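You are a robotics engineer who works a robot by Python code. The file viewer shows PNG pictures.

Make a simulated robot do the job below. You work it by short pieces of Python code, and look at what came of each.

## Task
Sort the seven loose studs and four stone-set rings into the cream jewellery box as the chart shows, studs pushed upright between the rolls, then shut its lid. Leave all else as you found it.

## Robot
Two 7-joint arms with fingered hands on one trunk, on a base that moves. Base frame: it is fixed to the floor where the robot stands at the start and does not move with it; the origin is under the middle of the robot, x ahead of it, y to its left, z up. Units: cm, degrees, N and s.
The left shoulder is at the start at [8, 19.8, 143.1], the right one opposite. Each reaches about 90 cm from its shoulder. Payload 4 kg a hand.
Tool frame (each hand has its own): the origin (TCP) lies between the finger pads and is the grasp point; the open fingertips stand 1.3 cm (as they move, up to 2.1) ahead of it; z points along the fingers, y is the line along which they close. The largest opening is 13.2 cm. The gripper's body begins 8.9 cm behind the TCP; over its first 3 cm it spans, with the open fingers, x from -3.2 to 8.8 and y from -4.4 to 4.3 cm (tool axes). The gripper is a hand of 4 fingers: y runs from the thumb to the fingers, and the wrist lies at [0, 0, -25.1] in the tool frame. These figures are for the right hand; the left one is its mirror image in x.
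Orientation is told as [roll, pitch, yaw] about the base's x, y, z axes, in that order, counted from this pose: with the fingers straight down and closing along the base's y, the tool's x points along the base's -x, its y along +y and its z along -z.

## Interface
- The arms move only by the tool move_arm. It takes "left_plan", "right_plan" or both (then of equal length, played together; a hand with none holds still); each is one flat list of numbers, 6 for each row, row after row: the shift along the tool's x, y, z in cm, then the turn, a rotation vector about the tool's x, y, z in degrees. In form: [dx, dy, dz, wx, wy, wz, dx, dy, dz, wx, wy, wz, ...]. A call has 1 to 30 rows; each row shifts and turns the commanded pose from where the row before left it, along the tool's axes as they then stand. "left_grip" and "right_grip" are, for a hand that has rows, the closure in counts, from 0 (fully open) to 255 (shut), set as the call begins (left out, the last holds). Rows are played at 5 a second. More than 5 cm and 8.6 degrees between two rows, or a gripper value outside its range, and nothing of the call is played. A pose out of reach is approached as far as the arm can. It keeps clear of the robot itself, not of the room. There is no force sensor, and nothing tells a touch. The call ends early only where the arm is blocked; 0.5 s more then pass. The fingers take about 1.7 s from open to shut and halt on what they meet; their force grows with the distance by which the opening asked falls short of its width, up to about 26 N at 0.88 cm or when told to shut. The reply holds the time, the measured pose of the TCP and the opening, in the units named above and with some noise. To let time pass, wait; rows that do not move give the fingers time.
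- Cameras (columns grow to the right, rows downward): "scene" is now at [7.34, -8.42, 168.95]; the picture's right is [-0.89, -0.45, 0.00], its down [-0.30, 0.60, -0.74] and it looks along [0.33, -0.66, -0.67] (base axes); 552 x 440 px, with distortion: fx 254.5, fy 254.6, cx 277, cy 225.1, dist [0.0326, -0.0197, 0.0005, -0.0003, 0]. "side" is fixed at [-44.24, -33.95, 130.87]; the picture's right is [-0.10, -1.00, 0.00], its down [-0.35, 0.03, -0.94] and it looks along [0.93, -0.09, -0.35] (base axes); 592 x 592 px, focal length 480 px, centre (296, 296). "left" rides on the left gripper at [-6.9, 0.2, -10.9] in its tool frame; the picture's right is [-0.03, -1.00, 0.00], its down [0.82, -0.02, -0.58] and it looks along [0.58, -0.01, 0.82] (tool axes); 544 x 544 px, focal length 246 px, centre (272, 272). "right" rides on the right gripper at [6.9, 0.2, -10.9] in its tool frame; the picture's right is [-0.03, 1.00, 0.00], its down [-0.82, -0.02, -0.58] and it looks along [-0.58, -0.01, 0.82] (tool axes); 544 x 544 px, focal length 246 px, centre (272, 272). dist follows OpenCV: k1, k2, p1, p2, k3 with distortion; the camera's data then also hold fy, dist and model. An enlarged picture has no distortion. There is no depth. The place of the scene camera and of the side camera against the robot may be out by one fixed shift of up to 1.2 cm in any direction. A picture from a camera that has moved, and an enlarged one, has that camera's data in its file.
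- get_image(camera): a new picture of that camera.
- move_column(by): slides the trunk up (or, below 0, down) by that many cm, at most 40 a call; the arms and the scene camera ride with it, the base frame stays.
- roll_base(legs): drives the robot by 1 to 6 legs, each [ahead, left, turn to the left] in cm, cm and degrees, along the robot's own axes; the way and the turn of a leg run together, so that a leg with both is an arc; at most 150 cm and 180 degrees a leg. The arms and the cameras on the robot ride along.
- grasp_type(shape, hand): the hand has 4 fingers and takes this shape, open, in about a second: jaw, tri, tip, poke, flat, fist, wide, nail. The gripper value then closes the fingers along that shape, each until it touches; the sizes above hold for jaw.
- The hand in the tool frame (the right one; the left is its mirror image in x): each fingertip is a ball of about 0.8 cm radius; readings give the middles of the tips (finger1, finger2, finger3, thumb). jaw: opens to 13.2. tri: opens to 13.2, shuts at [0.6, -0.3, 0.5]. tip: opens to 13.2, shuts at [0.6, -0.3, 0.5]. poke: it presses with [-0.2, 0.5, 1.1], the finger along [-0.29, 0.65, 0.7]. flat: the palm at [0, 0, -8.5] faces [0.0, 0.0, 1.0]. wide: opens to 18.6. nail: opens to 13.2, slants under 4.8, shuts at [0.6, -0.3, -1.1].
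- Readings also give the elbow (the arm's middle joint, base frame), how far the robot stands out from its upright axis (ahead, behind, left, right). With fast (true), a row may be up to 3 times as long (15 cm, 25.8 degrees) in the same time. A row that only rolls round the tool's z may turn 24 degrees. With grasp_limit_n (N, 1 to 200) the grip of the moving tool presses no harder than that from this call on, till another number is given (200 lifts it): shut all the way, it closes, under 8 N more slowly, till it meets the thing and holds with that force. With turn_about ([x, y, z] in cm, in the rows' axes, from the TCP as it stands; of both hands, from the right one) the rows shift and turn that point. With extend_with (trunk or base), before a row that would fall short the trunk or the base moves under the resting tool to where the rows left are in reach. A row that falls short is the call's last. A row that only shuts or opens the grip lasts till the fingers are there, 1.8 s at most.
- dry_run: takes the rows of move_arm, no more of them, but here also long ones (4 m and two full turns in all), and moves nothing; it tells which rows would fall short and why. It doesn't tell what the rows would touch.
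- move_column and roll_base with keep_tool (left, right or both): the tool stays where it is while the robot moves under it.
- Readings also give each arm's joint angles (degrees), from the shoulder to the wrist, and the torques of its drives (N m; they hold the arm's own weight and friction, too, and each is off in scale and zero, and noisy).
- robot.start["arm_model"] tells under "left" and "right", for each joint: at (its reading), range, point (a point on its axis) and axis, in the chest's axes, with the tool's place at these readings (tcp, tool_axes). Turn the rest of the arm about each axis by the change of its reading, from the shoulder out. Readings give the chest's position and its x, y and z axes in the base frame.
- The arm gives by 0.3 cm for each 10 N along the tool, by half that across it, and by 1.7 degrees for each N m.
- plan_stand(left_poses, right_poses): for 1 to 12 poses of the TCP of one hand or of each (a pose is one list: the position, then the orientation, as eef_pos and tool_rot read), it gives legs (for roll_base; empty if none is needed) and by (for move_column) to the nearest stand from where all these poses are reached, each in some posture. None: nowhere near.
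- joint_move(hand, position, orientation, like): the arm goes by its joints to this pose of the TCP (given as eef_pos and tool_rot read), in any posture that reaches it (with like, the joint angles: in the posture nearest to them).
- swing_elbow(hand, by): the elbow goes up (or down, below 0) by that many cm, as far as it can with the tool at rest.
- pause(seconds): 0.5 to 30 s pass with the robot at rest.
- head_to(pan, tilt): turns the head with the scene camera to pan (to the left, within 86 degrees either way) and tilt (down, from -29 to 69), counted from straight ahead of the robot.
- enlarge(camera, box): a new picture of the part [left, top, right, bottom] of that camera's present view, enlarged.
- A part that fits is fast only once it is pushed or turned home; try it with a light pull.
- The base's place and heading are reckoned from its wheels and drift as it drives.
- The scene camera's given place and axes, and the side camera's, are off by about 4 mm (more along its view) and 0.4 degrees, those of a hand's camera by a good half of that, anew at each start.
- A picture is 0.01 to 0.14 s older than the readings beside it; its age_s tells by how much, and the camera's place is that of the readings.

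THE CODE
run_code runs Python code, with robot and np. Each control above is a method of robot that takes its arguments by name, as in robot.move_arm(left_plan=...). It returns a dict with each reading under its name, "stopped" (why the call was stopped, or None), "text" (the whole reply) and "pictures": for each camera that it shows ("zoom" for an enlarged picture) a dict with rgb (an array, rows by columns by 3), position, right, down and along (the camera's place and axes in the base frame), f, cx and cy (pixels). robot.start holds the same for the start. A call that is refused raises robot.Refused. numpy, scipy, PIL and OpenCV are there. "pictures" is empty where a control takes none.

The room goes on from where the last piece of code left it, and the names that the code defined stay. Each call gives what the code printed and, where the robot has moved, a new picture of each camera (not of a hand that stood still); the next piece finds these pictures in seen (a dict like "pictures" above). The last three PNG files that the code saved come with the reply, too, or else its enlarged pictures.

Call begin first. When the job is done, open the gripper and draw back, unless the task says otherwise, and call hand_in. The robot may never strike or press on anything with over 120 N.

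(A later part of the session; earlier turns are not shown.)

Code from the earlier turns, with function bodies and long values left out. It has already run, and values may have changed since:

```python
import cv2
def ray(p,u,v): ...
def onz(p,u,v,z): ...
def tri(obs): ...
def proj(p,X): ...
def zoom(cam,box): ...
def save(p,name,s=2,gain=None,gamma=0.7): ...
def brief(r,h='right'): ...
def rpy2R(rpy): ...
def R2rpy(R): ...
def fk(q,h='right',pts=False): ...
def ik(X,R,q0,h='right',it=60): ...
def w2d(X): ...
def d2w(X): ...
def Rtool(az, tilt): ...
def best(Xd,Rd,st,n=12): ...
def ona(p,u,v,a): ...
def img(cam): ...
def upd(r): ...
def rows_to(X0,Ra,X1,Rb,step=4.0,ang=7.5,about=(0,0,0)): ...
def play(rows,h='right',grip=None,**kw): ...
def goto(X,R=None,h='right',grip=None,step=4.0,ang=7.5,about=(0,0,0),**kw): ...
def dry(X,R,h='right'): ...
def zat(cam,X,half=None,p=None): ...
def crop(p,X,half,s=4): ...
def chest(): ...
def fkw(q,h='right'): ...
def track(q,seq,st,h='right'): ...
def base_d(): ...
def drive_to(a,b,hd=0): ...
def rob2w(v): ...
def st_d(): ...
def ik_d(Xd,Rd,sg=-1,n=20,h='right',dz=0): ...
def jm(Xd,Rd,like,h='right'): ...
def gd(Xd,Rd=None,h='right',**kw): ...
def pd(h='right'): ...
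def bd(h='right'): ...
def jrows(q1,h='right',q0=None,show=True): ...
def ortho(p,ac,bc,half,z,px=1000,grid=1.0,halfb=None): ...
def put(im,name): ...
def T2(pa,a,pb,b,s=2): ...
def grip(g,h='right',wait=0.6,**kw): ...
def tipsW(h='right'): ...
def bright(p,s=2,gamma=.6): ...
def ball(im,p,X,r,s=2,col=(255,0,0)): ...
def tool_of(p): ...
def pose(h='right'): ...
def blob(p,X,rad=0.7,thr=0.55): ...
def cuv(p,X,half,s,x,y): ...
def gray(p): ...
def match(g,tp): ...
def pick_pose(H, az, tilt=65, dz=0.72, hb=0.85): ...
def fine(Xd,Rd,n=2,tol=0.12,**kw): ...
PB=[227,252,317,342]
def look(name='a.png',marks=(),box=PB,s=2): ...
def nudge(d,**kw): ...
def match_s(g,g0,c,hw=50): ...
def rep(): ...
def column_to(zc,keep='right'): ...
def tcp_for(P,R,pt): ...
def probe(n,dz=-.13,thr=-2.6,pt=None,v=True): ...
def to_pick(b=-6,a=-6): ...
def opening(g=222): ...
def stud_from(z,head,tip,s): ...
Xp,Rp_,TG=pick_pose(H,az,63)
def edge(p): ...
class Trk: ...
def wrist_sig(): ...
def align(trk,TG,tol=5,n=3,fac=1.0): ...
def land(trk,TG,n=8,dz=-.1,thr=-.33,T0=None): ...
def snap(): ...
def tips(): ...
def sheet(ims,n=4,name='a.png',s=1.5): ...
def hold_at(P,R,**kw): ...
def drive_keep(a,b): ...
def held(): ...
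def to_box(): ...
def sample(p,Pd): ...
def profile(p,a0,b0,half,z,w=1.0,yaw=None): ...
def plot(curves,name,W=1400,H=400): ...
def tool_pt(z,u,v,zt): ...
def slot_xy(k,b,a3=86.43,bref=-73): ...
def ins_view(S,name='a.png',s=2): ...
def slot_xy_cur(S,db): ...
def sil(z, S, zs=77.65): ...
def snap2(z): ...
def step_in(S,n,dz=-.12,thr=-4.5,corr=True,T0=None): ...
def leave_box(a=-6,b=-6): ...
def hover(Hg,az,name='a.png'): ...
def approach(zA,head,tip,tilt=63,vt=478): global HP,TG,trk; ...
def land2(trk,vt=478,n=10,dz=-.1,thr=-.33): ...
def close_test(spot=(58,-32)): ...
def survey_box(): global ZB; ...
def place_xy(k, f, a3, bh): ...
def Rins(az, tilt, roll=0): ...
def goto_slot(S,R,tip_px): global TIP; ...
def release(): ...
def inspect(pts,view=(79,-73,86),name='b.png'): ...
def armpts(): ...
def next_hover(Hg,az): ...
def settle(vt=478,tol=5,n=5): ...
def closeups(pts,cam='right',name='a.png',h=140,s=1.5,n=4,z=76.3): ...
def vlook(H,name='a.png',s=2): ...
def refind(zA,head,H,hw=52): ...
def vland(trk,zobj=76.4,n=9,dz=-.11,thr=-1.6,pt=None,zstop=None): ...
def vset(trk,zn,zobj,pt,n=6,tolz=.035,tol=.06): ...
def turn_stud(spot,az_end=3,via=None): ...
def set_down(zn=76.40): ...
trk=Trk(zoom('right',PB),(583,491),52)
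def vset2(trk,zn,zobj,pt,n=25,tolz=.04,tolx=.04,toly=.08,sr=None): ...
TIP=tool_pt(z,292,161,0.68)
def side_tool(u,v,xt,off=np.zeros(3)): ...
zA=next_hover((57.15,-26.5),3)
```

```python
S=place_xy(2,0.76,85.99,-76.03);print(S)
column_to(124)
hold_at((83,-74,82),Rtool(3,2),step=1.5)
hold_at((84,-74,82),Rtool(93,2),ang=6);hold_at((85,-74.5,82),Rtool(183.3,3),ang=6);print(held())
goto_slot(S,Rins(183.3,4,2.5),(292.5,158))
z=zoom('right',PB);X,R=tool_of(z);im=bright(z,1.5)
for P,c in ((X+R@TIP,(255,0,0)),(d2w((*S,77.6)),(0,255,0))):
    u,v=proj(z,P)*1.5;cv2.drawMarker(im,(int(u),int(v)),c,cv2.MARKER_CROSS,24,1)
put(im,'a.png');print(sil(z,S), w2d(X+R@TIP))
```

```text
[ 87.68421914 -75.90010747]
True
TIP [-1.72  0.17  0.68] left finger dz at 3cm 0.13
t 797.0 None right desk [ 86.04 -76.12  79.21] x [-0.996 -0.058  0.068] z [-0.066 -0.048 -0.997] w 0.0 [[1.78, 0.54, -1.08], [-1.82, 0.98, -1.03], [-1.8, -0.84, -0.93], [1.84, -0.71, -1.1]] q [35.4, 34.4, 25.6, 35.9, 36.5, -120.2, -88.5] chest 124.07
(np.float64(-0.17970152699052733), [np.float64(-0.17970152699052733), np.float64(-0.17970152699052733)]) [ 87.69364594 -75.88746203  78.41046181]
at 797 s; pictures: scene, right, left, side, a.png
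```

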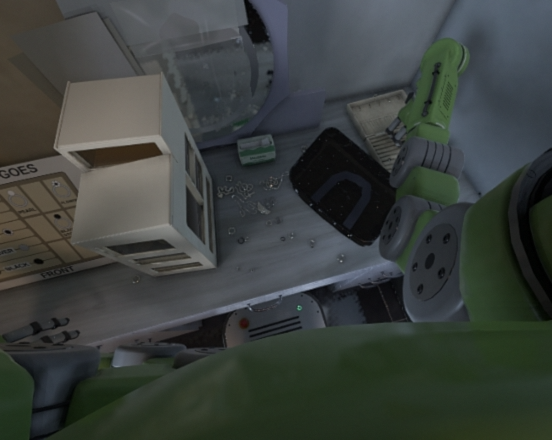

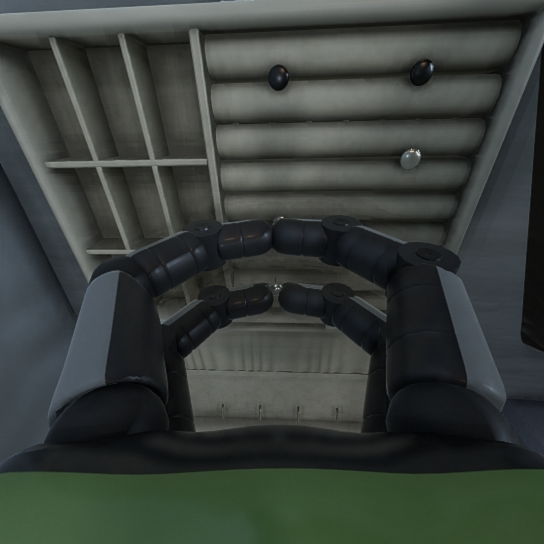

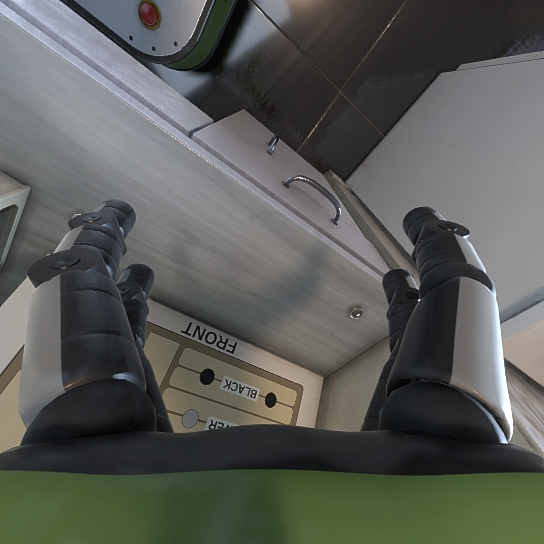

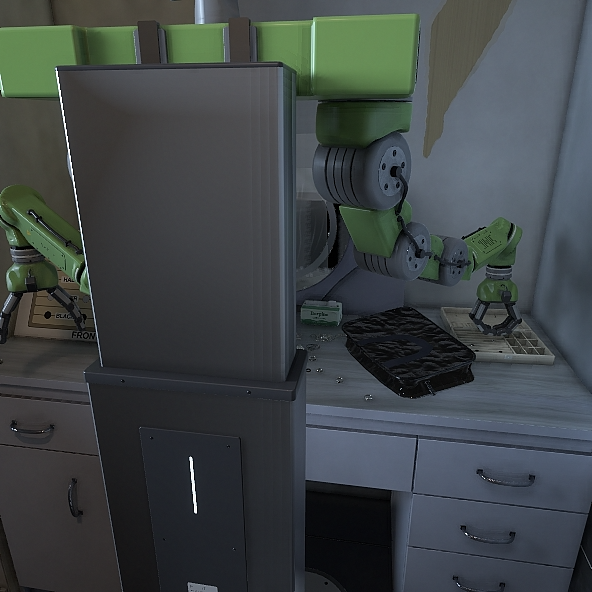

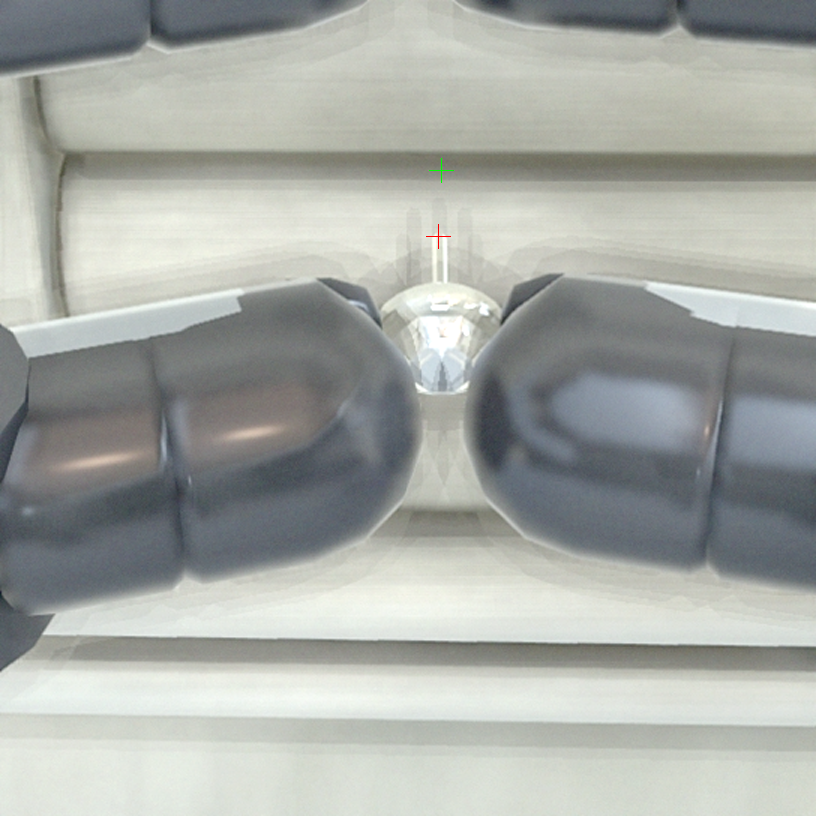

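```python
T0=step_in(S,8)
```

```text
0 tip [ 87.58 -75.97  78.17] err -0.1 [-0.21 -0.21] dT [ 0.01 -0.13  0.17  0.14 -0.12] 0.0
1 tip [ 87.36 -76.02  78.17] err 0.05 [-0.28 -0.28] dT [ 1.13 -0.08 -0.12 -0.08  0.09] 0.9
2 tip [ 87.49 -75.79  78.13] err 0.08 [-0.1  -0.11] dT [0.49 0.01 0.22 0.03 0.06] 0.7
3 tip [ 87.46 -75.78  77.9 ] err 0.05 [-0.16 -0.17] dT [-0.34  0.17  0.16 -0.03  0.01] -0.0
4 tip [ 87.52 -75.84  77.7 ] err -0.01 [-0.17 -0.17] dT [ 0.32  0.14  0.07 -0.   -0.02] 0.5
5 tip [ 87.6  -75.93  77.57] err -0.03 [-0.12 -0.11] dT [-0.12  0.13  0.19 -0.   -0.04] 0.2
6 tip [ 87.52 -75.74  77.42] err -0.06 [-0.22 -0.21] dT [ 0.66  0.03  0.05 -0.04 -0.04] 0.8
7 tip [ 87.4  -75.8   77.33] err -0.02 [-0.3  -0.31] dT [-0.24  0.29  0.34 -0.   -0.06] 0.4
at 801 s; pictures: scene, right, side, a.png
```

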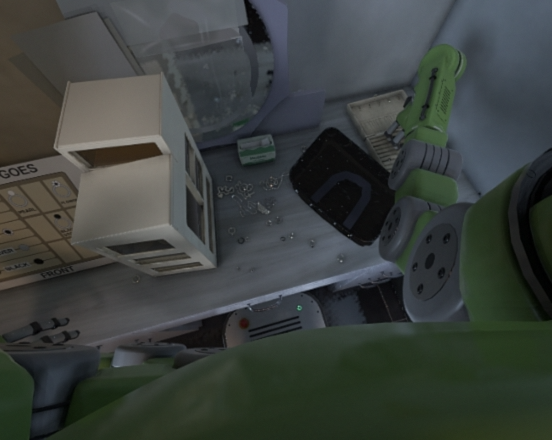

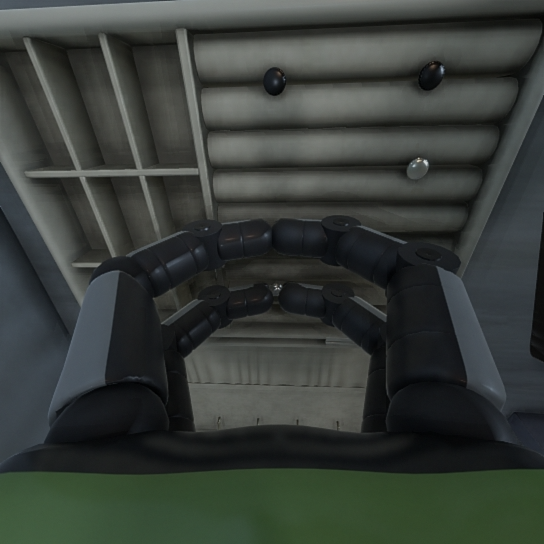

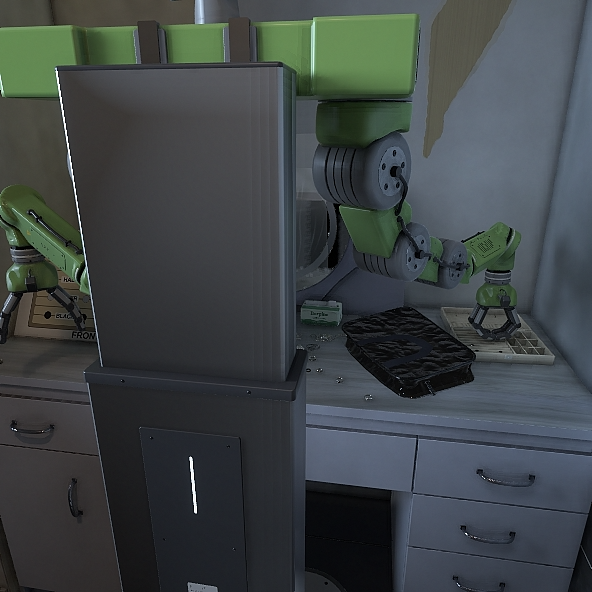

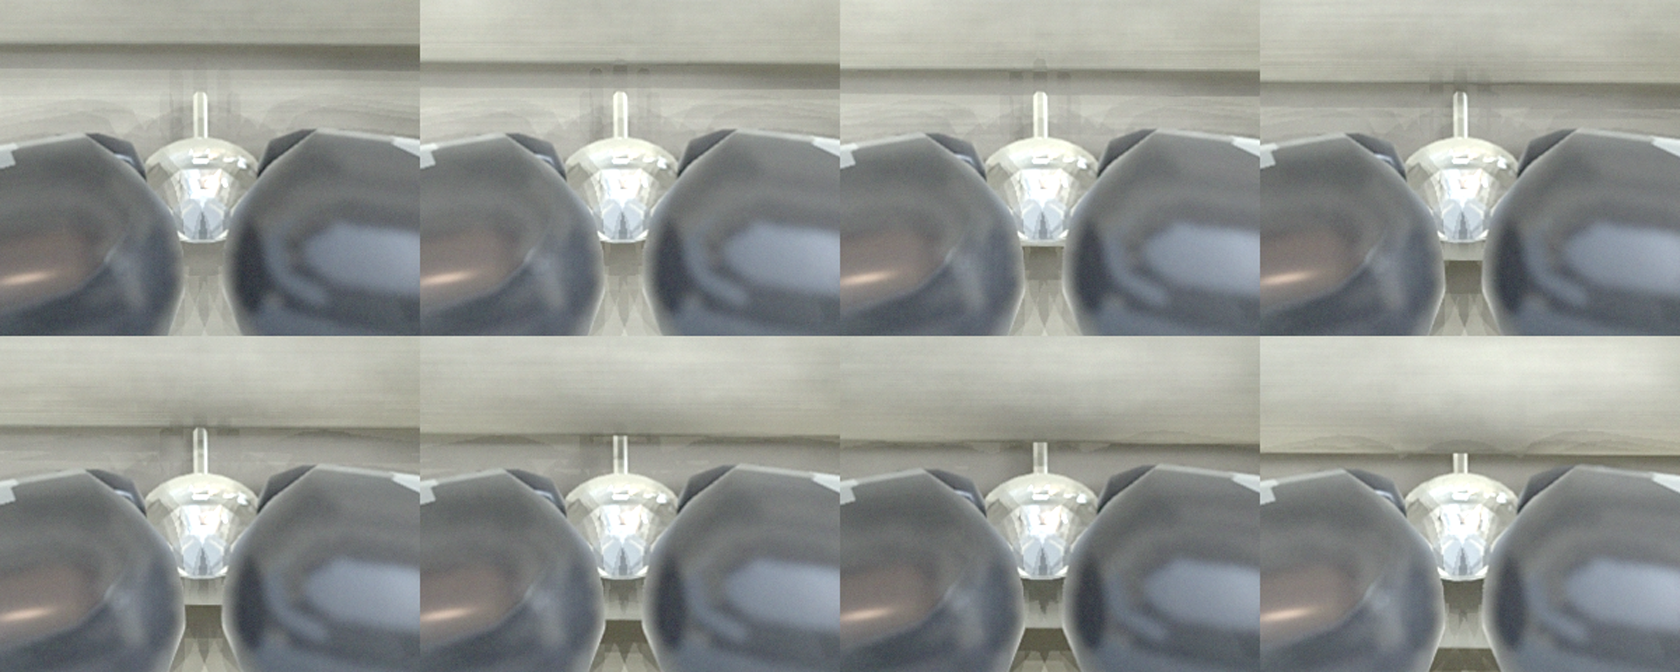

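```python
T0=step_in(S,7,dz=-.11,T0=T0,thr=-3.5)
```

```text
0 tip [ 87.48 -75.92  77.14] err -0.07 [-0.28 -0.28] dT [ 0.2   0.39  0.15  0.01 -0.06] 0.7
1 tip [ 87.49 -75.93  77.16] err -0.07 [-0.27 -0.28] dT [-0.17  0.13 -0.08  0.04 -0.08] -0.1
2 tip [ 87.57 -75.84  76.97] err -0.14 [-0.25 -0.26] dT [ 0.29 -0.66 -0.12  0.05  0.09] -0.5
3 tip [ 87.73 -76.03  77.1 ] err -0.09 [-0.05 -0.06] dT [-0.58 -1.01 -0.6   0.11  0.4 ] -2.2
4 tip [ 87.72 -76.01  77.08] err -0.09 [-0.05 -0.06] dT [-0.73 -0.97 -0.48  0.46  0.18] -2.2
5 tip [ 87.72 -76.    77.07] err -0.09 [-0.06 -0.06] dT [-1.68 -2.22 -0.42  0.36  0.5 ] -4.3
at 804 s; pictures: scene, right, side, a.png
```

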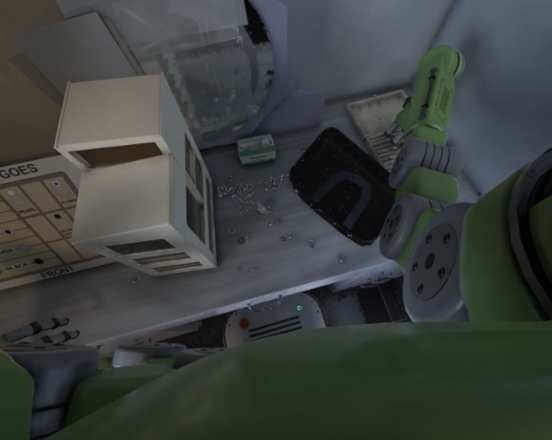

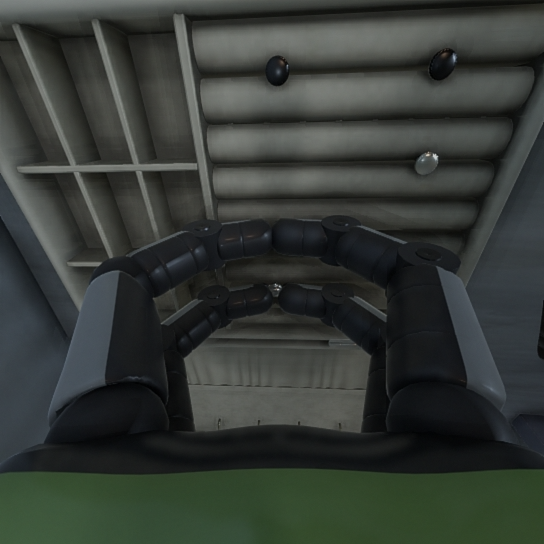

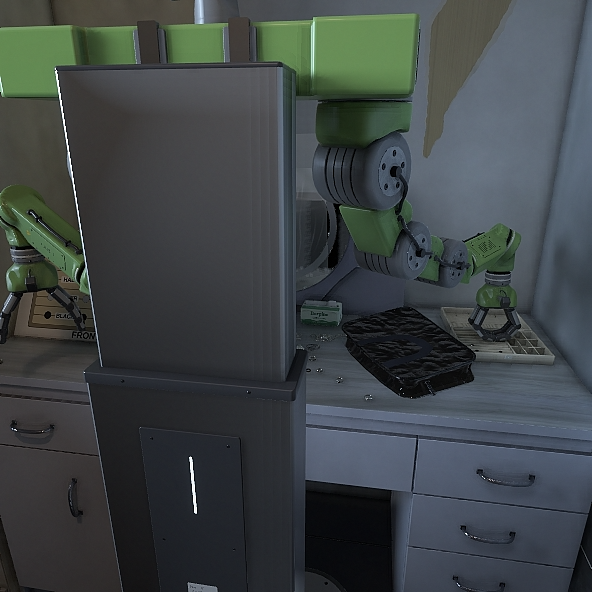

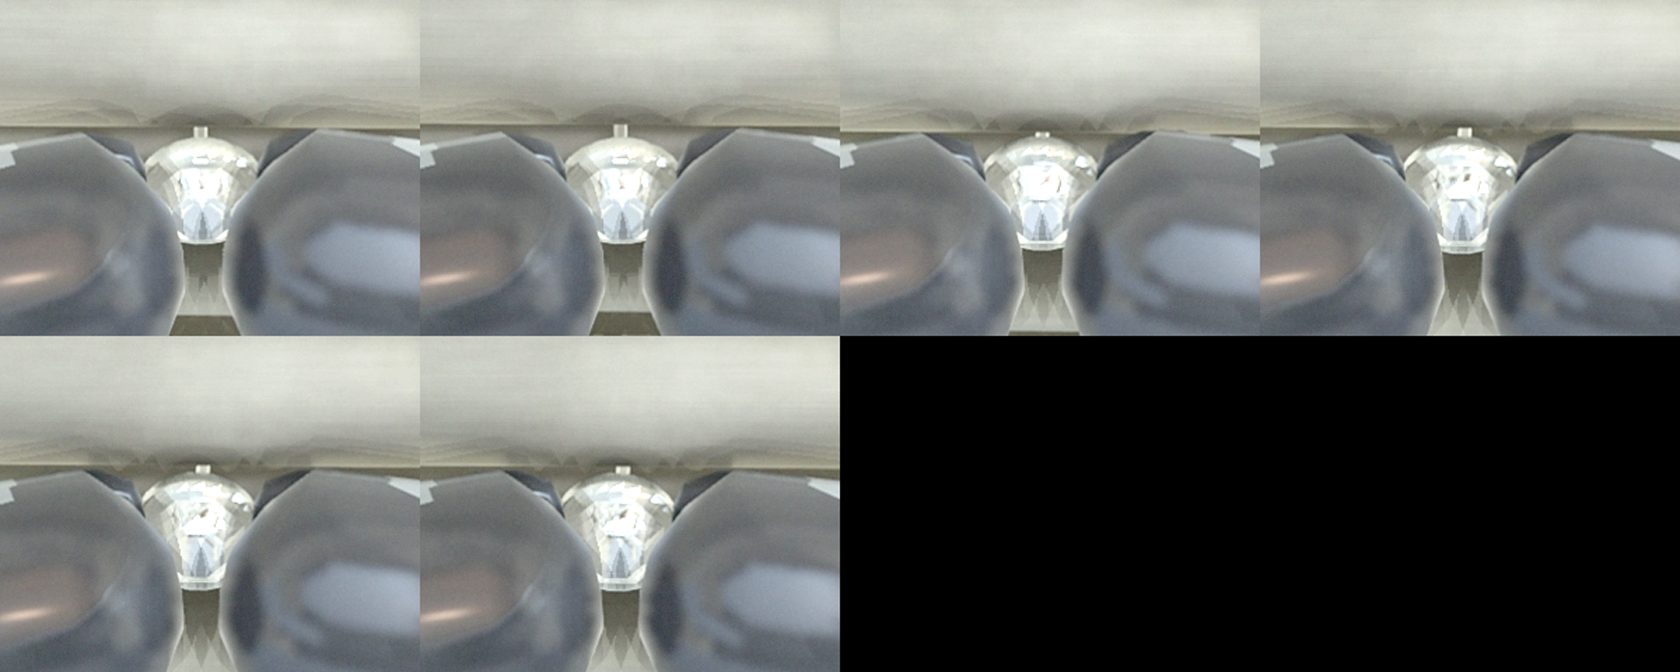

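```python
ims=release();sheet(ims,3,s=1.4)
gd((84,-74,85),Rtool(183,3),step=2);gd((84,-74,86),Rtool(93,2));gd((84,-74,86),Rtool(3,5));column_to(128)
inspect([(87.6,-75.9),(84.63,-76.03)],view=(84,-74,88))
```

```text
view from [-3.5  4. ]
view from [4.1 4.3]
at 820 s; pictures: scene, right, left, side, a.png, b.png
```

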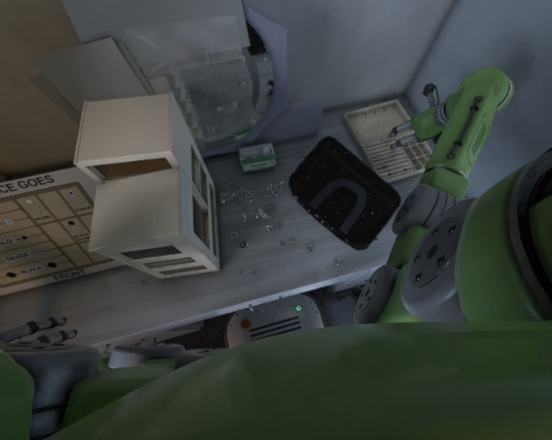

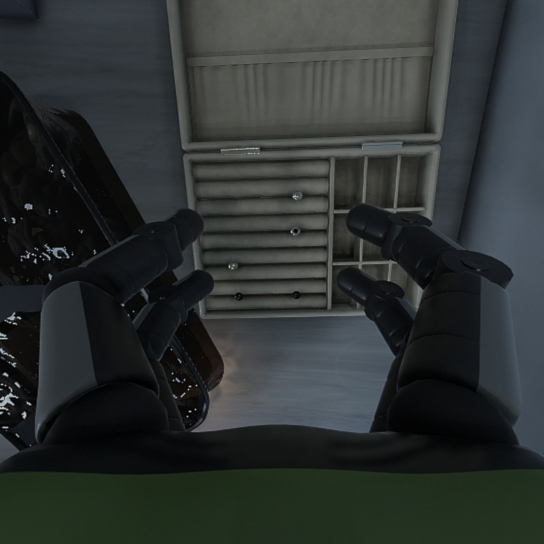

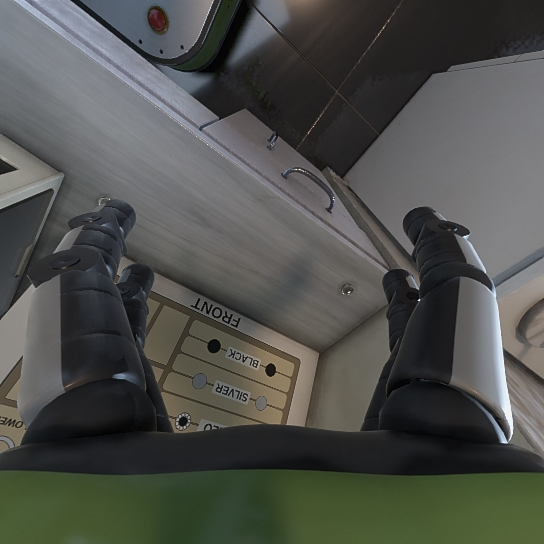

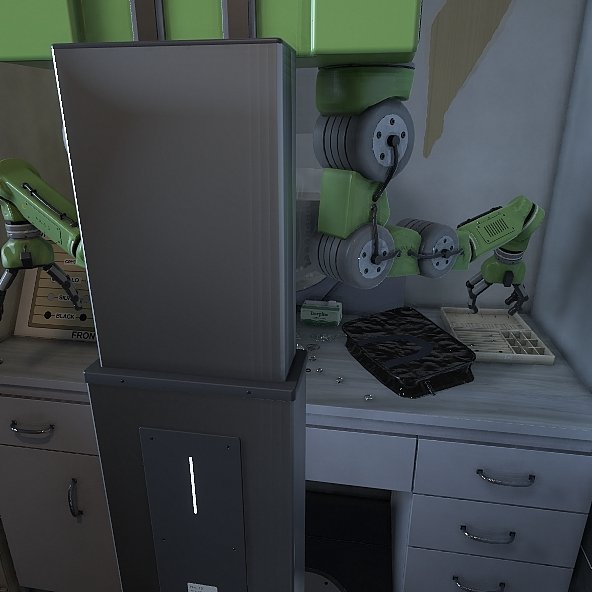

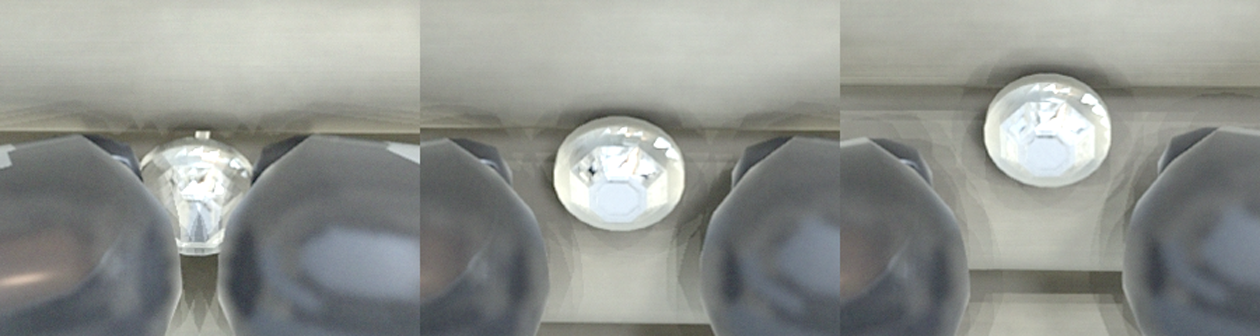

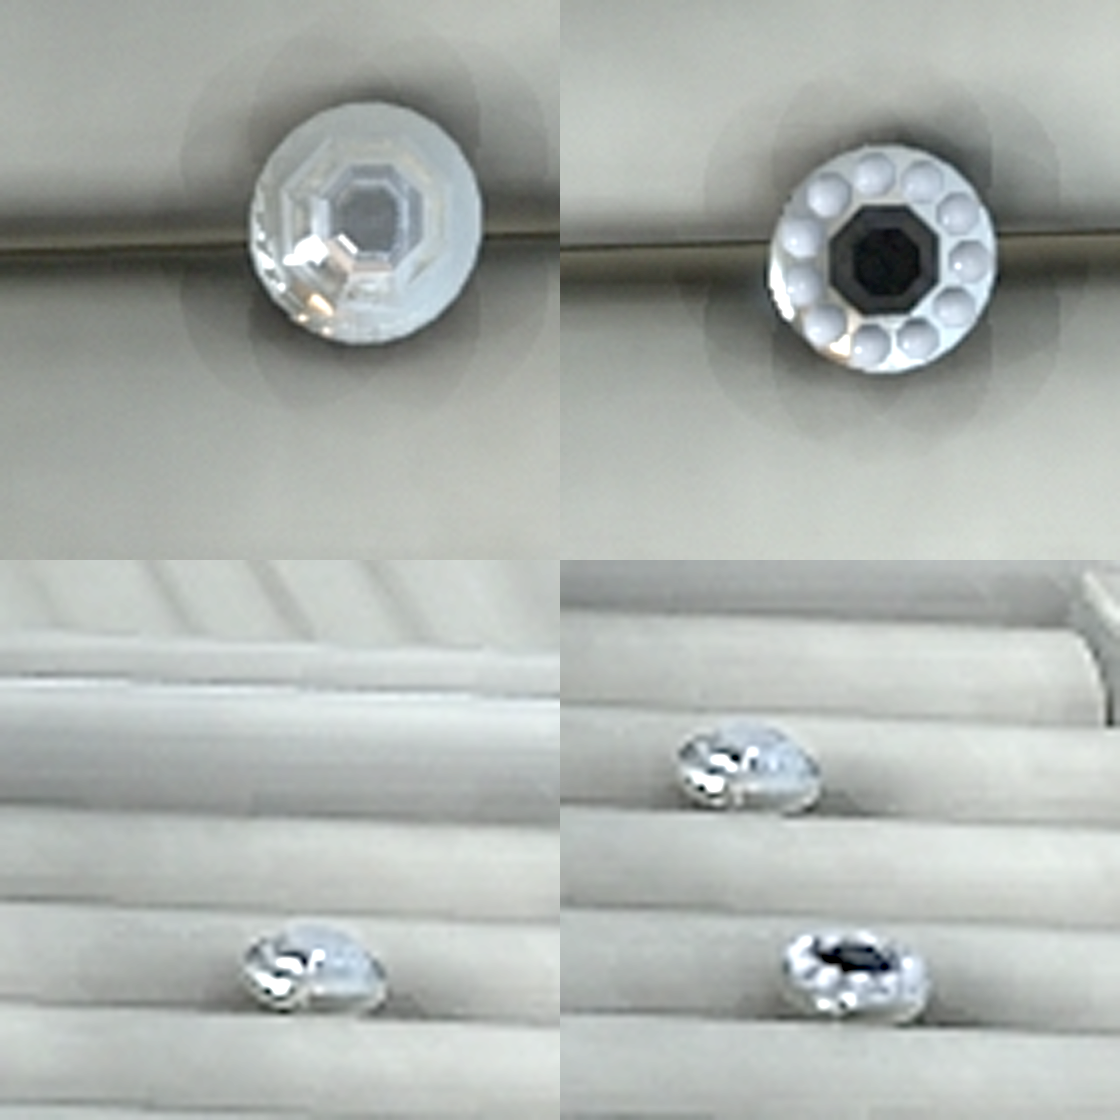

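```python
zA=next_hover((58.9,-20.6),22)
```

```text
base [ 23.89 -14.72] 0.0 None
base [-5.16 -6.53] -0.2 None
t 838.6 None right desk [ 57.96 -21.16  82.05] x [0.428 0.169 0.888] z [ 0.824  0.331 -0.46 ] w 1.63 [[1.8, 1.56, -1.11], [-1.74, 1.65, -1.14], [-1.84, -1.57, -1.16], [1.79, -1.7, -1.12]] q [5.2, -26.7, 55.1, 65.3, 51.0, -47.2, 58.1] chest 123.26
at 839 s; pictures: scene, right, left, side, a.png
```

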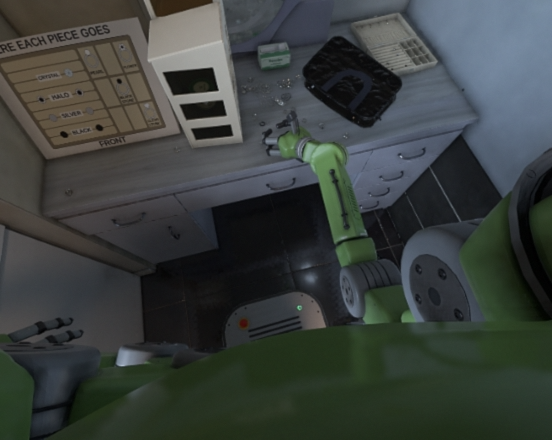

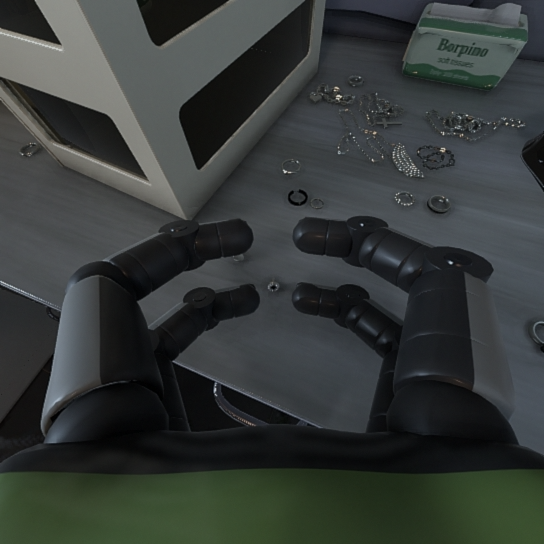

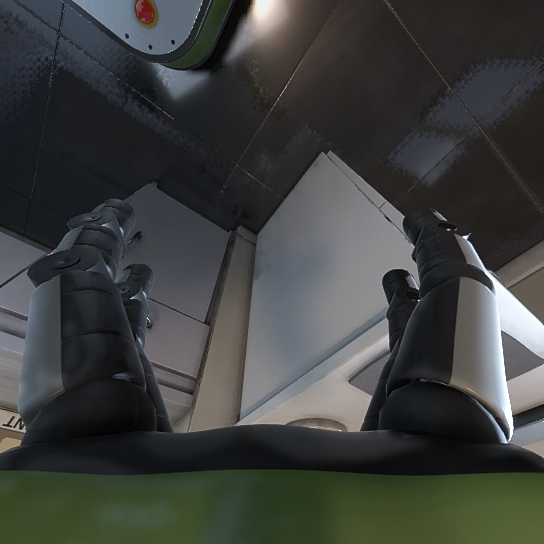

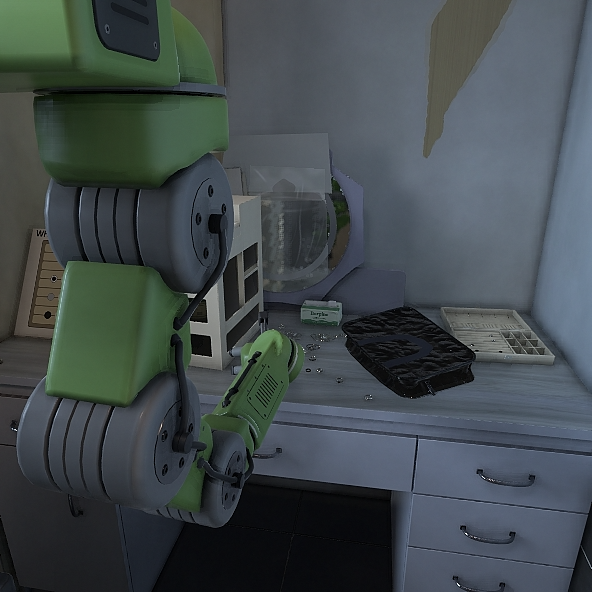

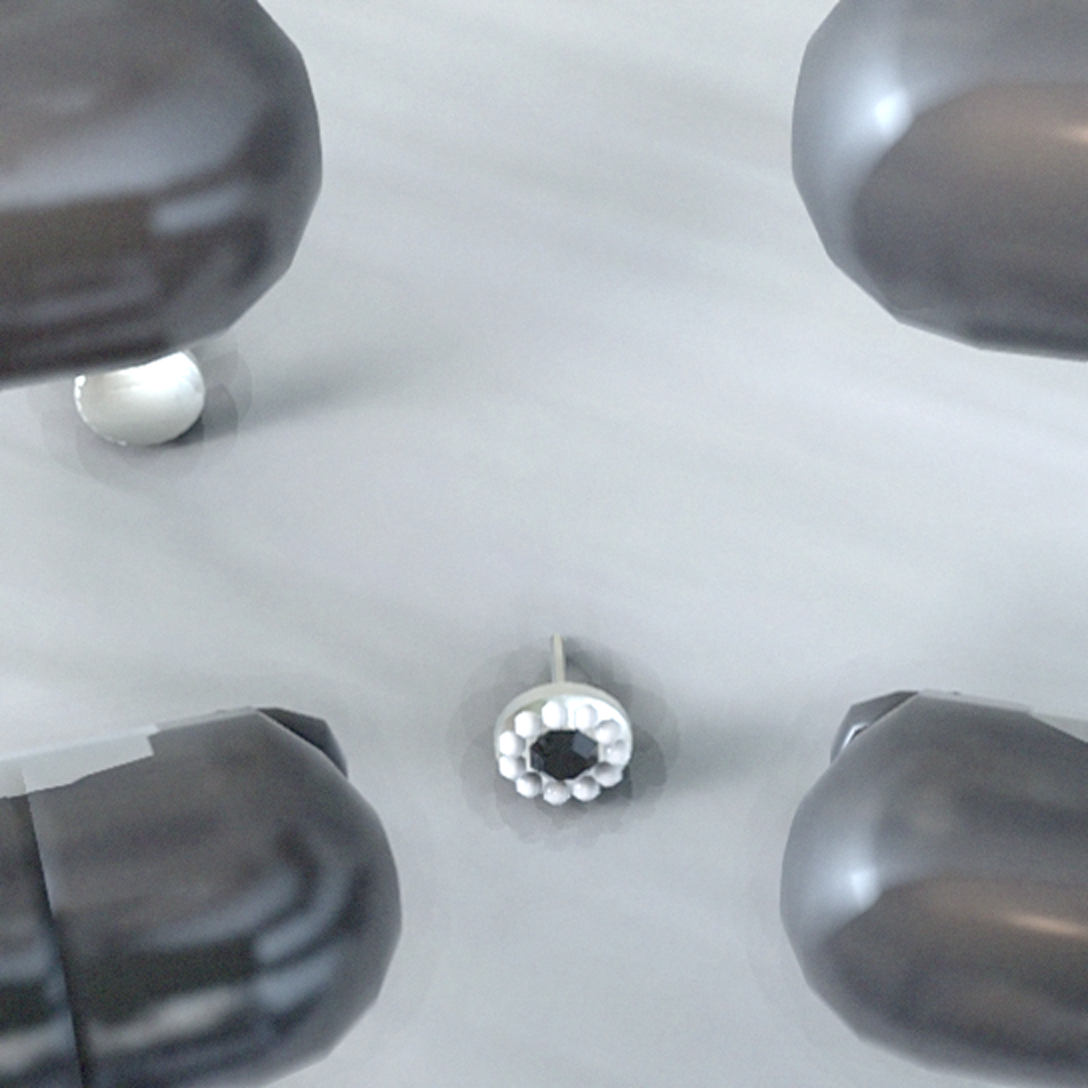

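```python
approach(zA,(564,738),(556,637));print(land2(trk));z,im=look(marks=[TG],s=1.5)
```

```text
head [ 58.91 -20.79  76.4 ] az 24.8 len 0.94
found [582. 534.] 0.89 expected 600 506
[ 58.29 -21.    77.17] [593. 526.] 1.004 0.99 [ 0.15 -0.05 -0.04  0.01  0.08]
[ 58.32 -21.11  77.1 ] [590. 497.] 1.016 0.98 [ 0.28 -0.05  0.17  0.19  0.06]
[ 58.22 -20.95  77.02] [578. 475.] 1.02 0.97 [ 0.38 -0.26  0.19  0.12  0.01]
[ 58.35 -20.86  76.86] [602. 516.] 1.036 0.96 [-0.33 -0.18 -0.01 -0.07 -0.05]
[ 58.31 -20.92  76.77] [596. 499.] 1.044 0.94 [-0.93 -0.88 -0.12  0.   -0.06]
[ 58.12 -20.94  76.79] [593. 475.] 1.04 0.95 [-2.09 -2.63 -0.66 -0.26 -0.59]
True
at 844 s; pictures: scene, right, side, a.png
```

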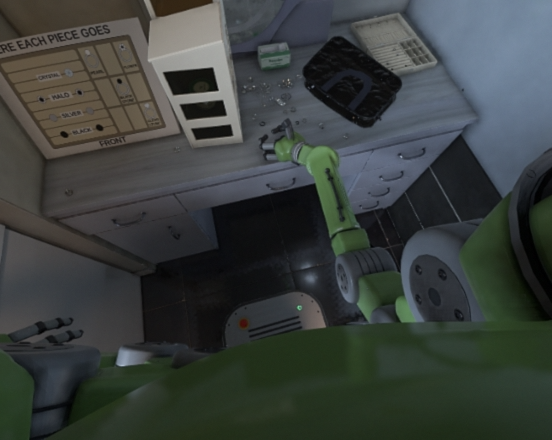

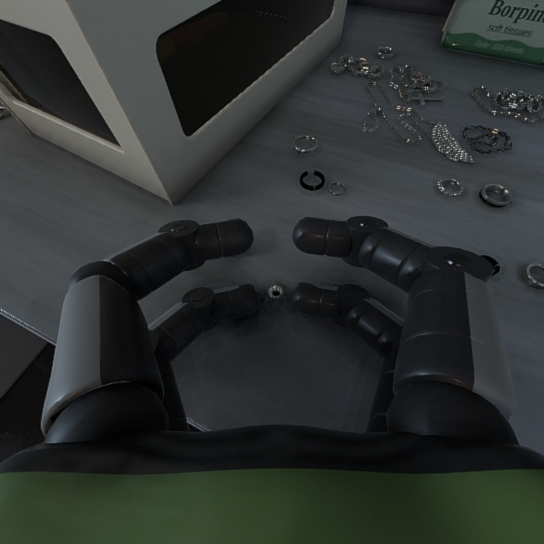

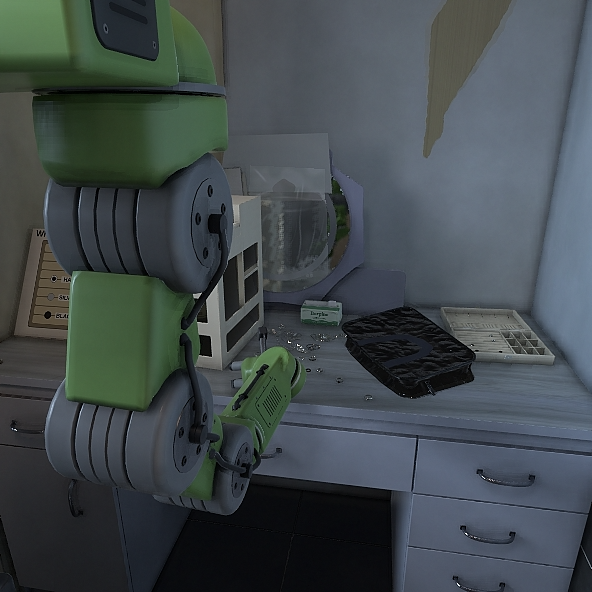

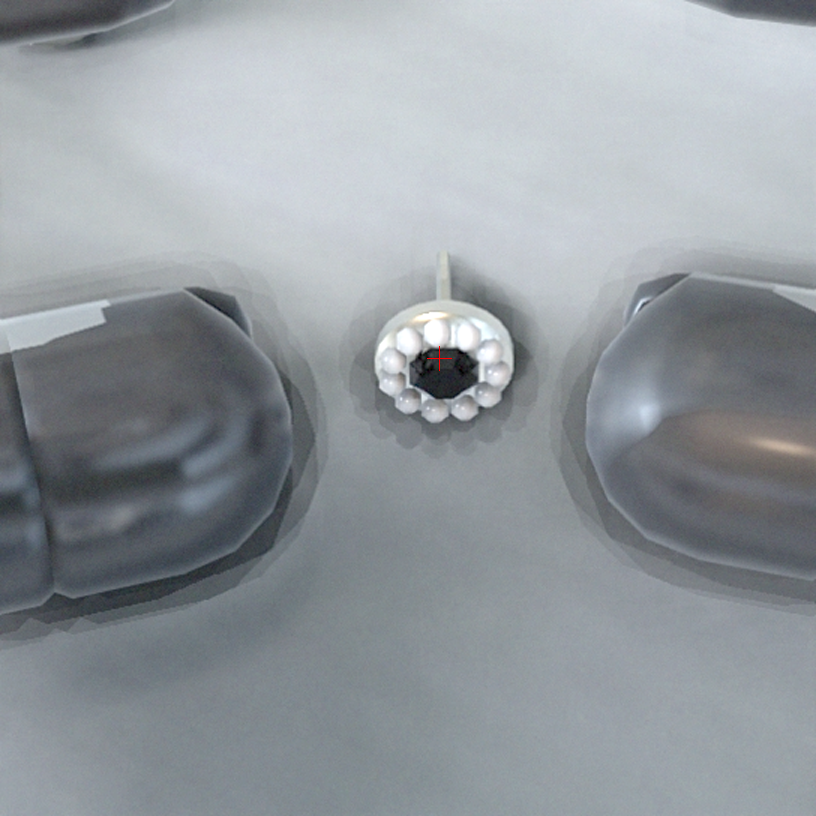

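```python
print(wrist_sig());nudge((0.02,0.01,.06));print(wrist_sig())
if settle(481,tol=8,n=3):
    z,im=look('b.png',marks=[TG],s=1.2)
    close_test((57.5,-32))
```

```text
[ 6.   11.52  3.86  0.3   0.09]
[ 6.49 12.89  4.1   0.31  0.22]
 settle [590. 468.] 1.036 76.79 [ 6.49 12.89  4.1   0.31  0.22]
 settle [586. 471.] 1.036 76.78 [ 7.21 12.2   3.66  0.25  0.33]
 settle [580. 479.] 1.036 76.82 [ 8.31 13.42  4.58  0.55  0.46]
[[1.77, 0.52, -1.15], [-1.73, 0.97, -1.01], [-1.78, -0.78, -0.84], [1.76, -0.84, -1.11]]
[[1.77, 0.52, -1.15], [-1.73, 0.97, -1.01], [-1.78, -0.78, -0.84], [1.76, -0.84, -1.11]] True
at 859 s; pictures: scene, right, side, b.png, a.png
```

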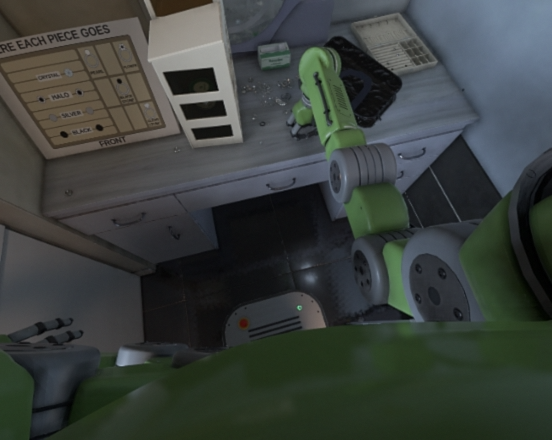

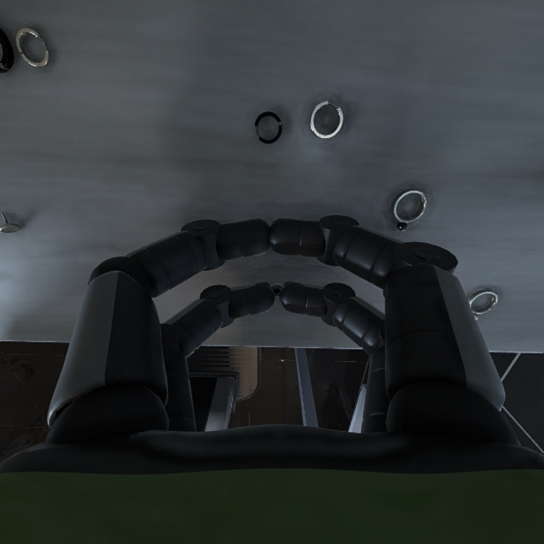

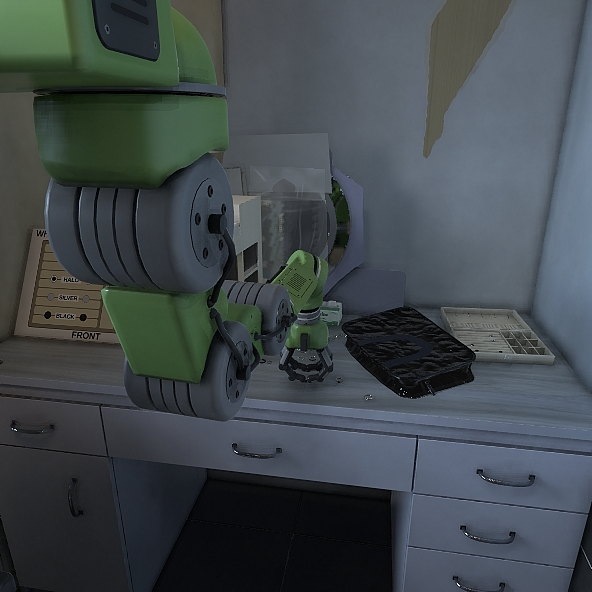

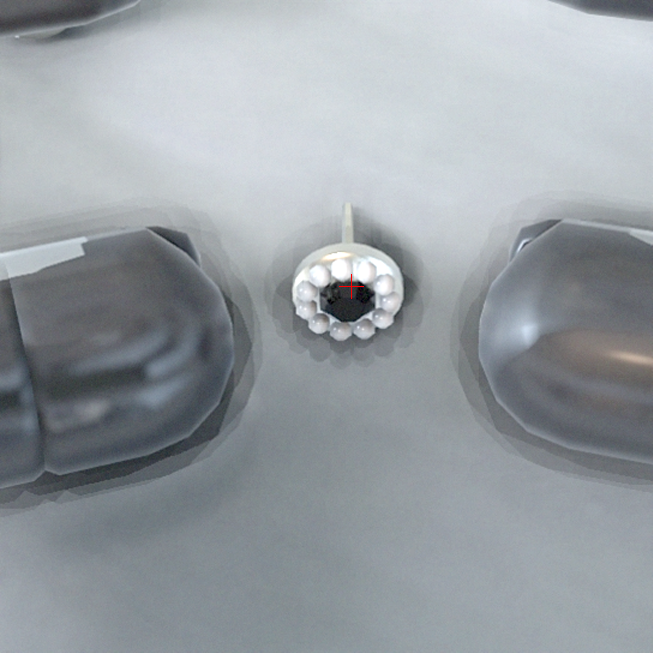

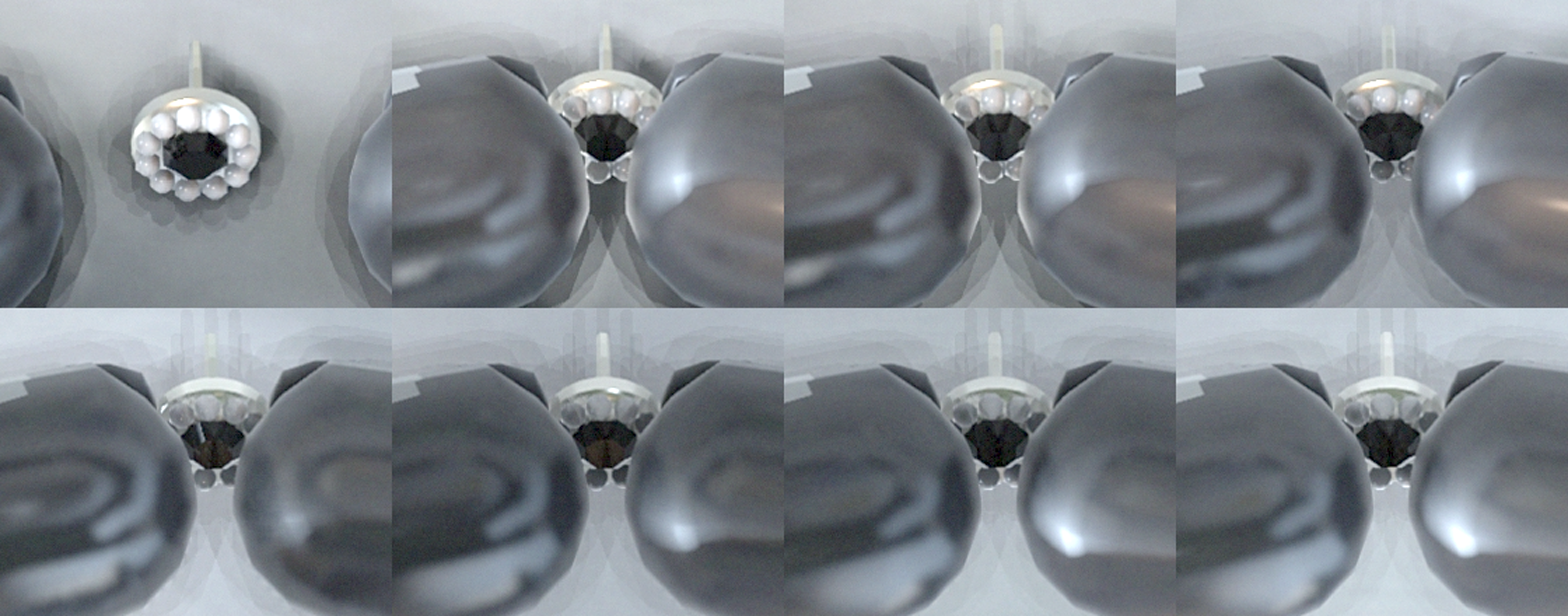

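```python
if to_box(): survey_box()
```

```text
base [ 3.98 -9.09] 0.0 None
base [ 24.35 -14.93] 0.0 None
base [ 33.85 -21.89] 0.1 None
t 877.6 None right desk [ 85.9  -71.93  85.09] x [0.977 0.051 0.206] z [ 0.206  0.012 -0.978] w 0.0 [[1.77, 0.52, -1.15], [-1.73, 0.97, -1.01], [-1.78, -0.78, -0.84], [1.76, -0.84, -1.11]] q [38.0, 7.2, 60.3, 19.5, 36.0, -93.2, 75.5] chest 134.79
slot phase at b=-71.5,-73.5: [85.75 85.84] cam a 86.98
at 881 s; pictures: scene, right, left, side, a.png, b.png
```

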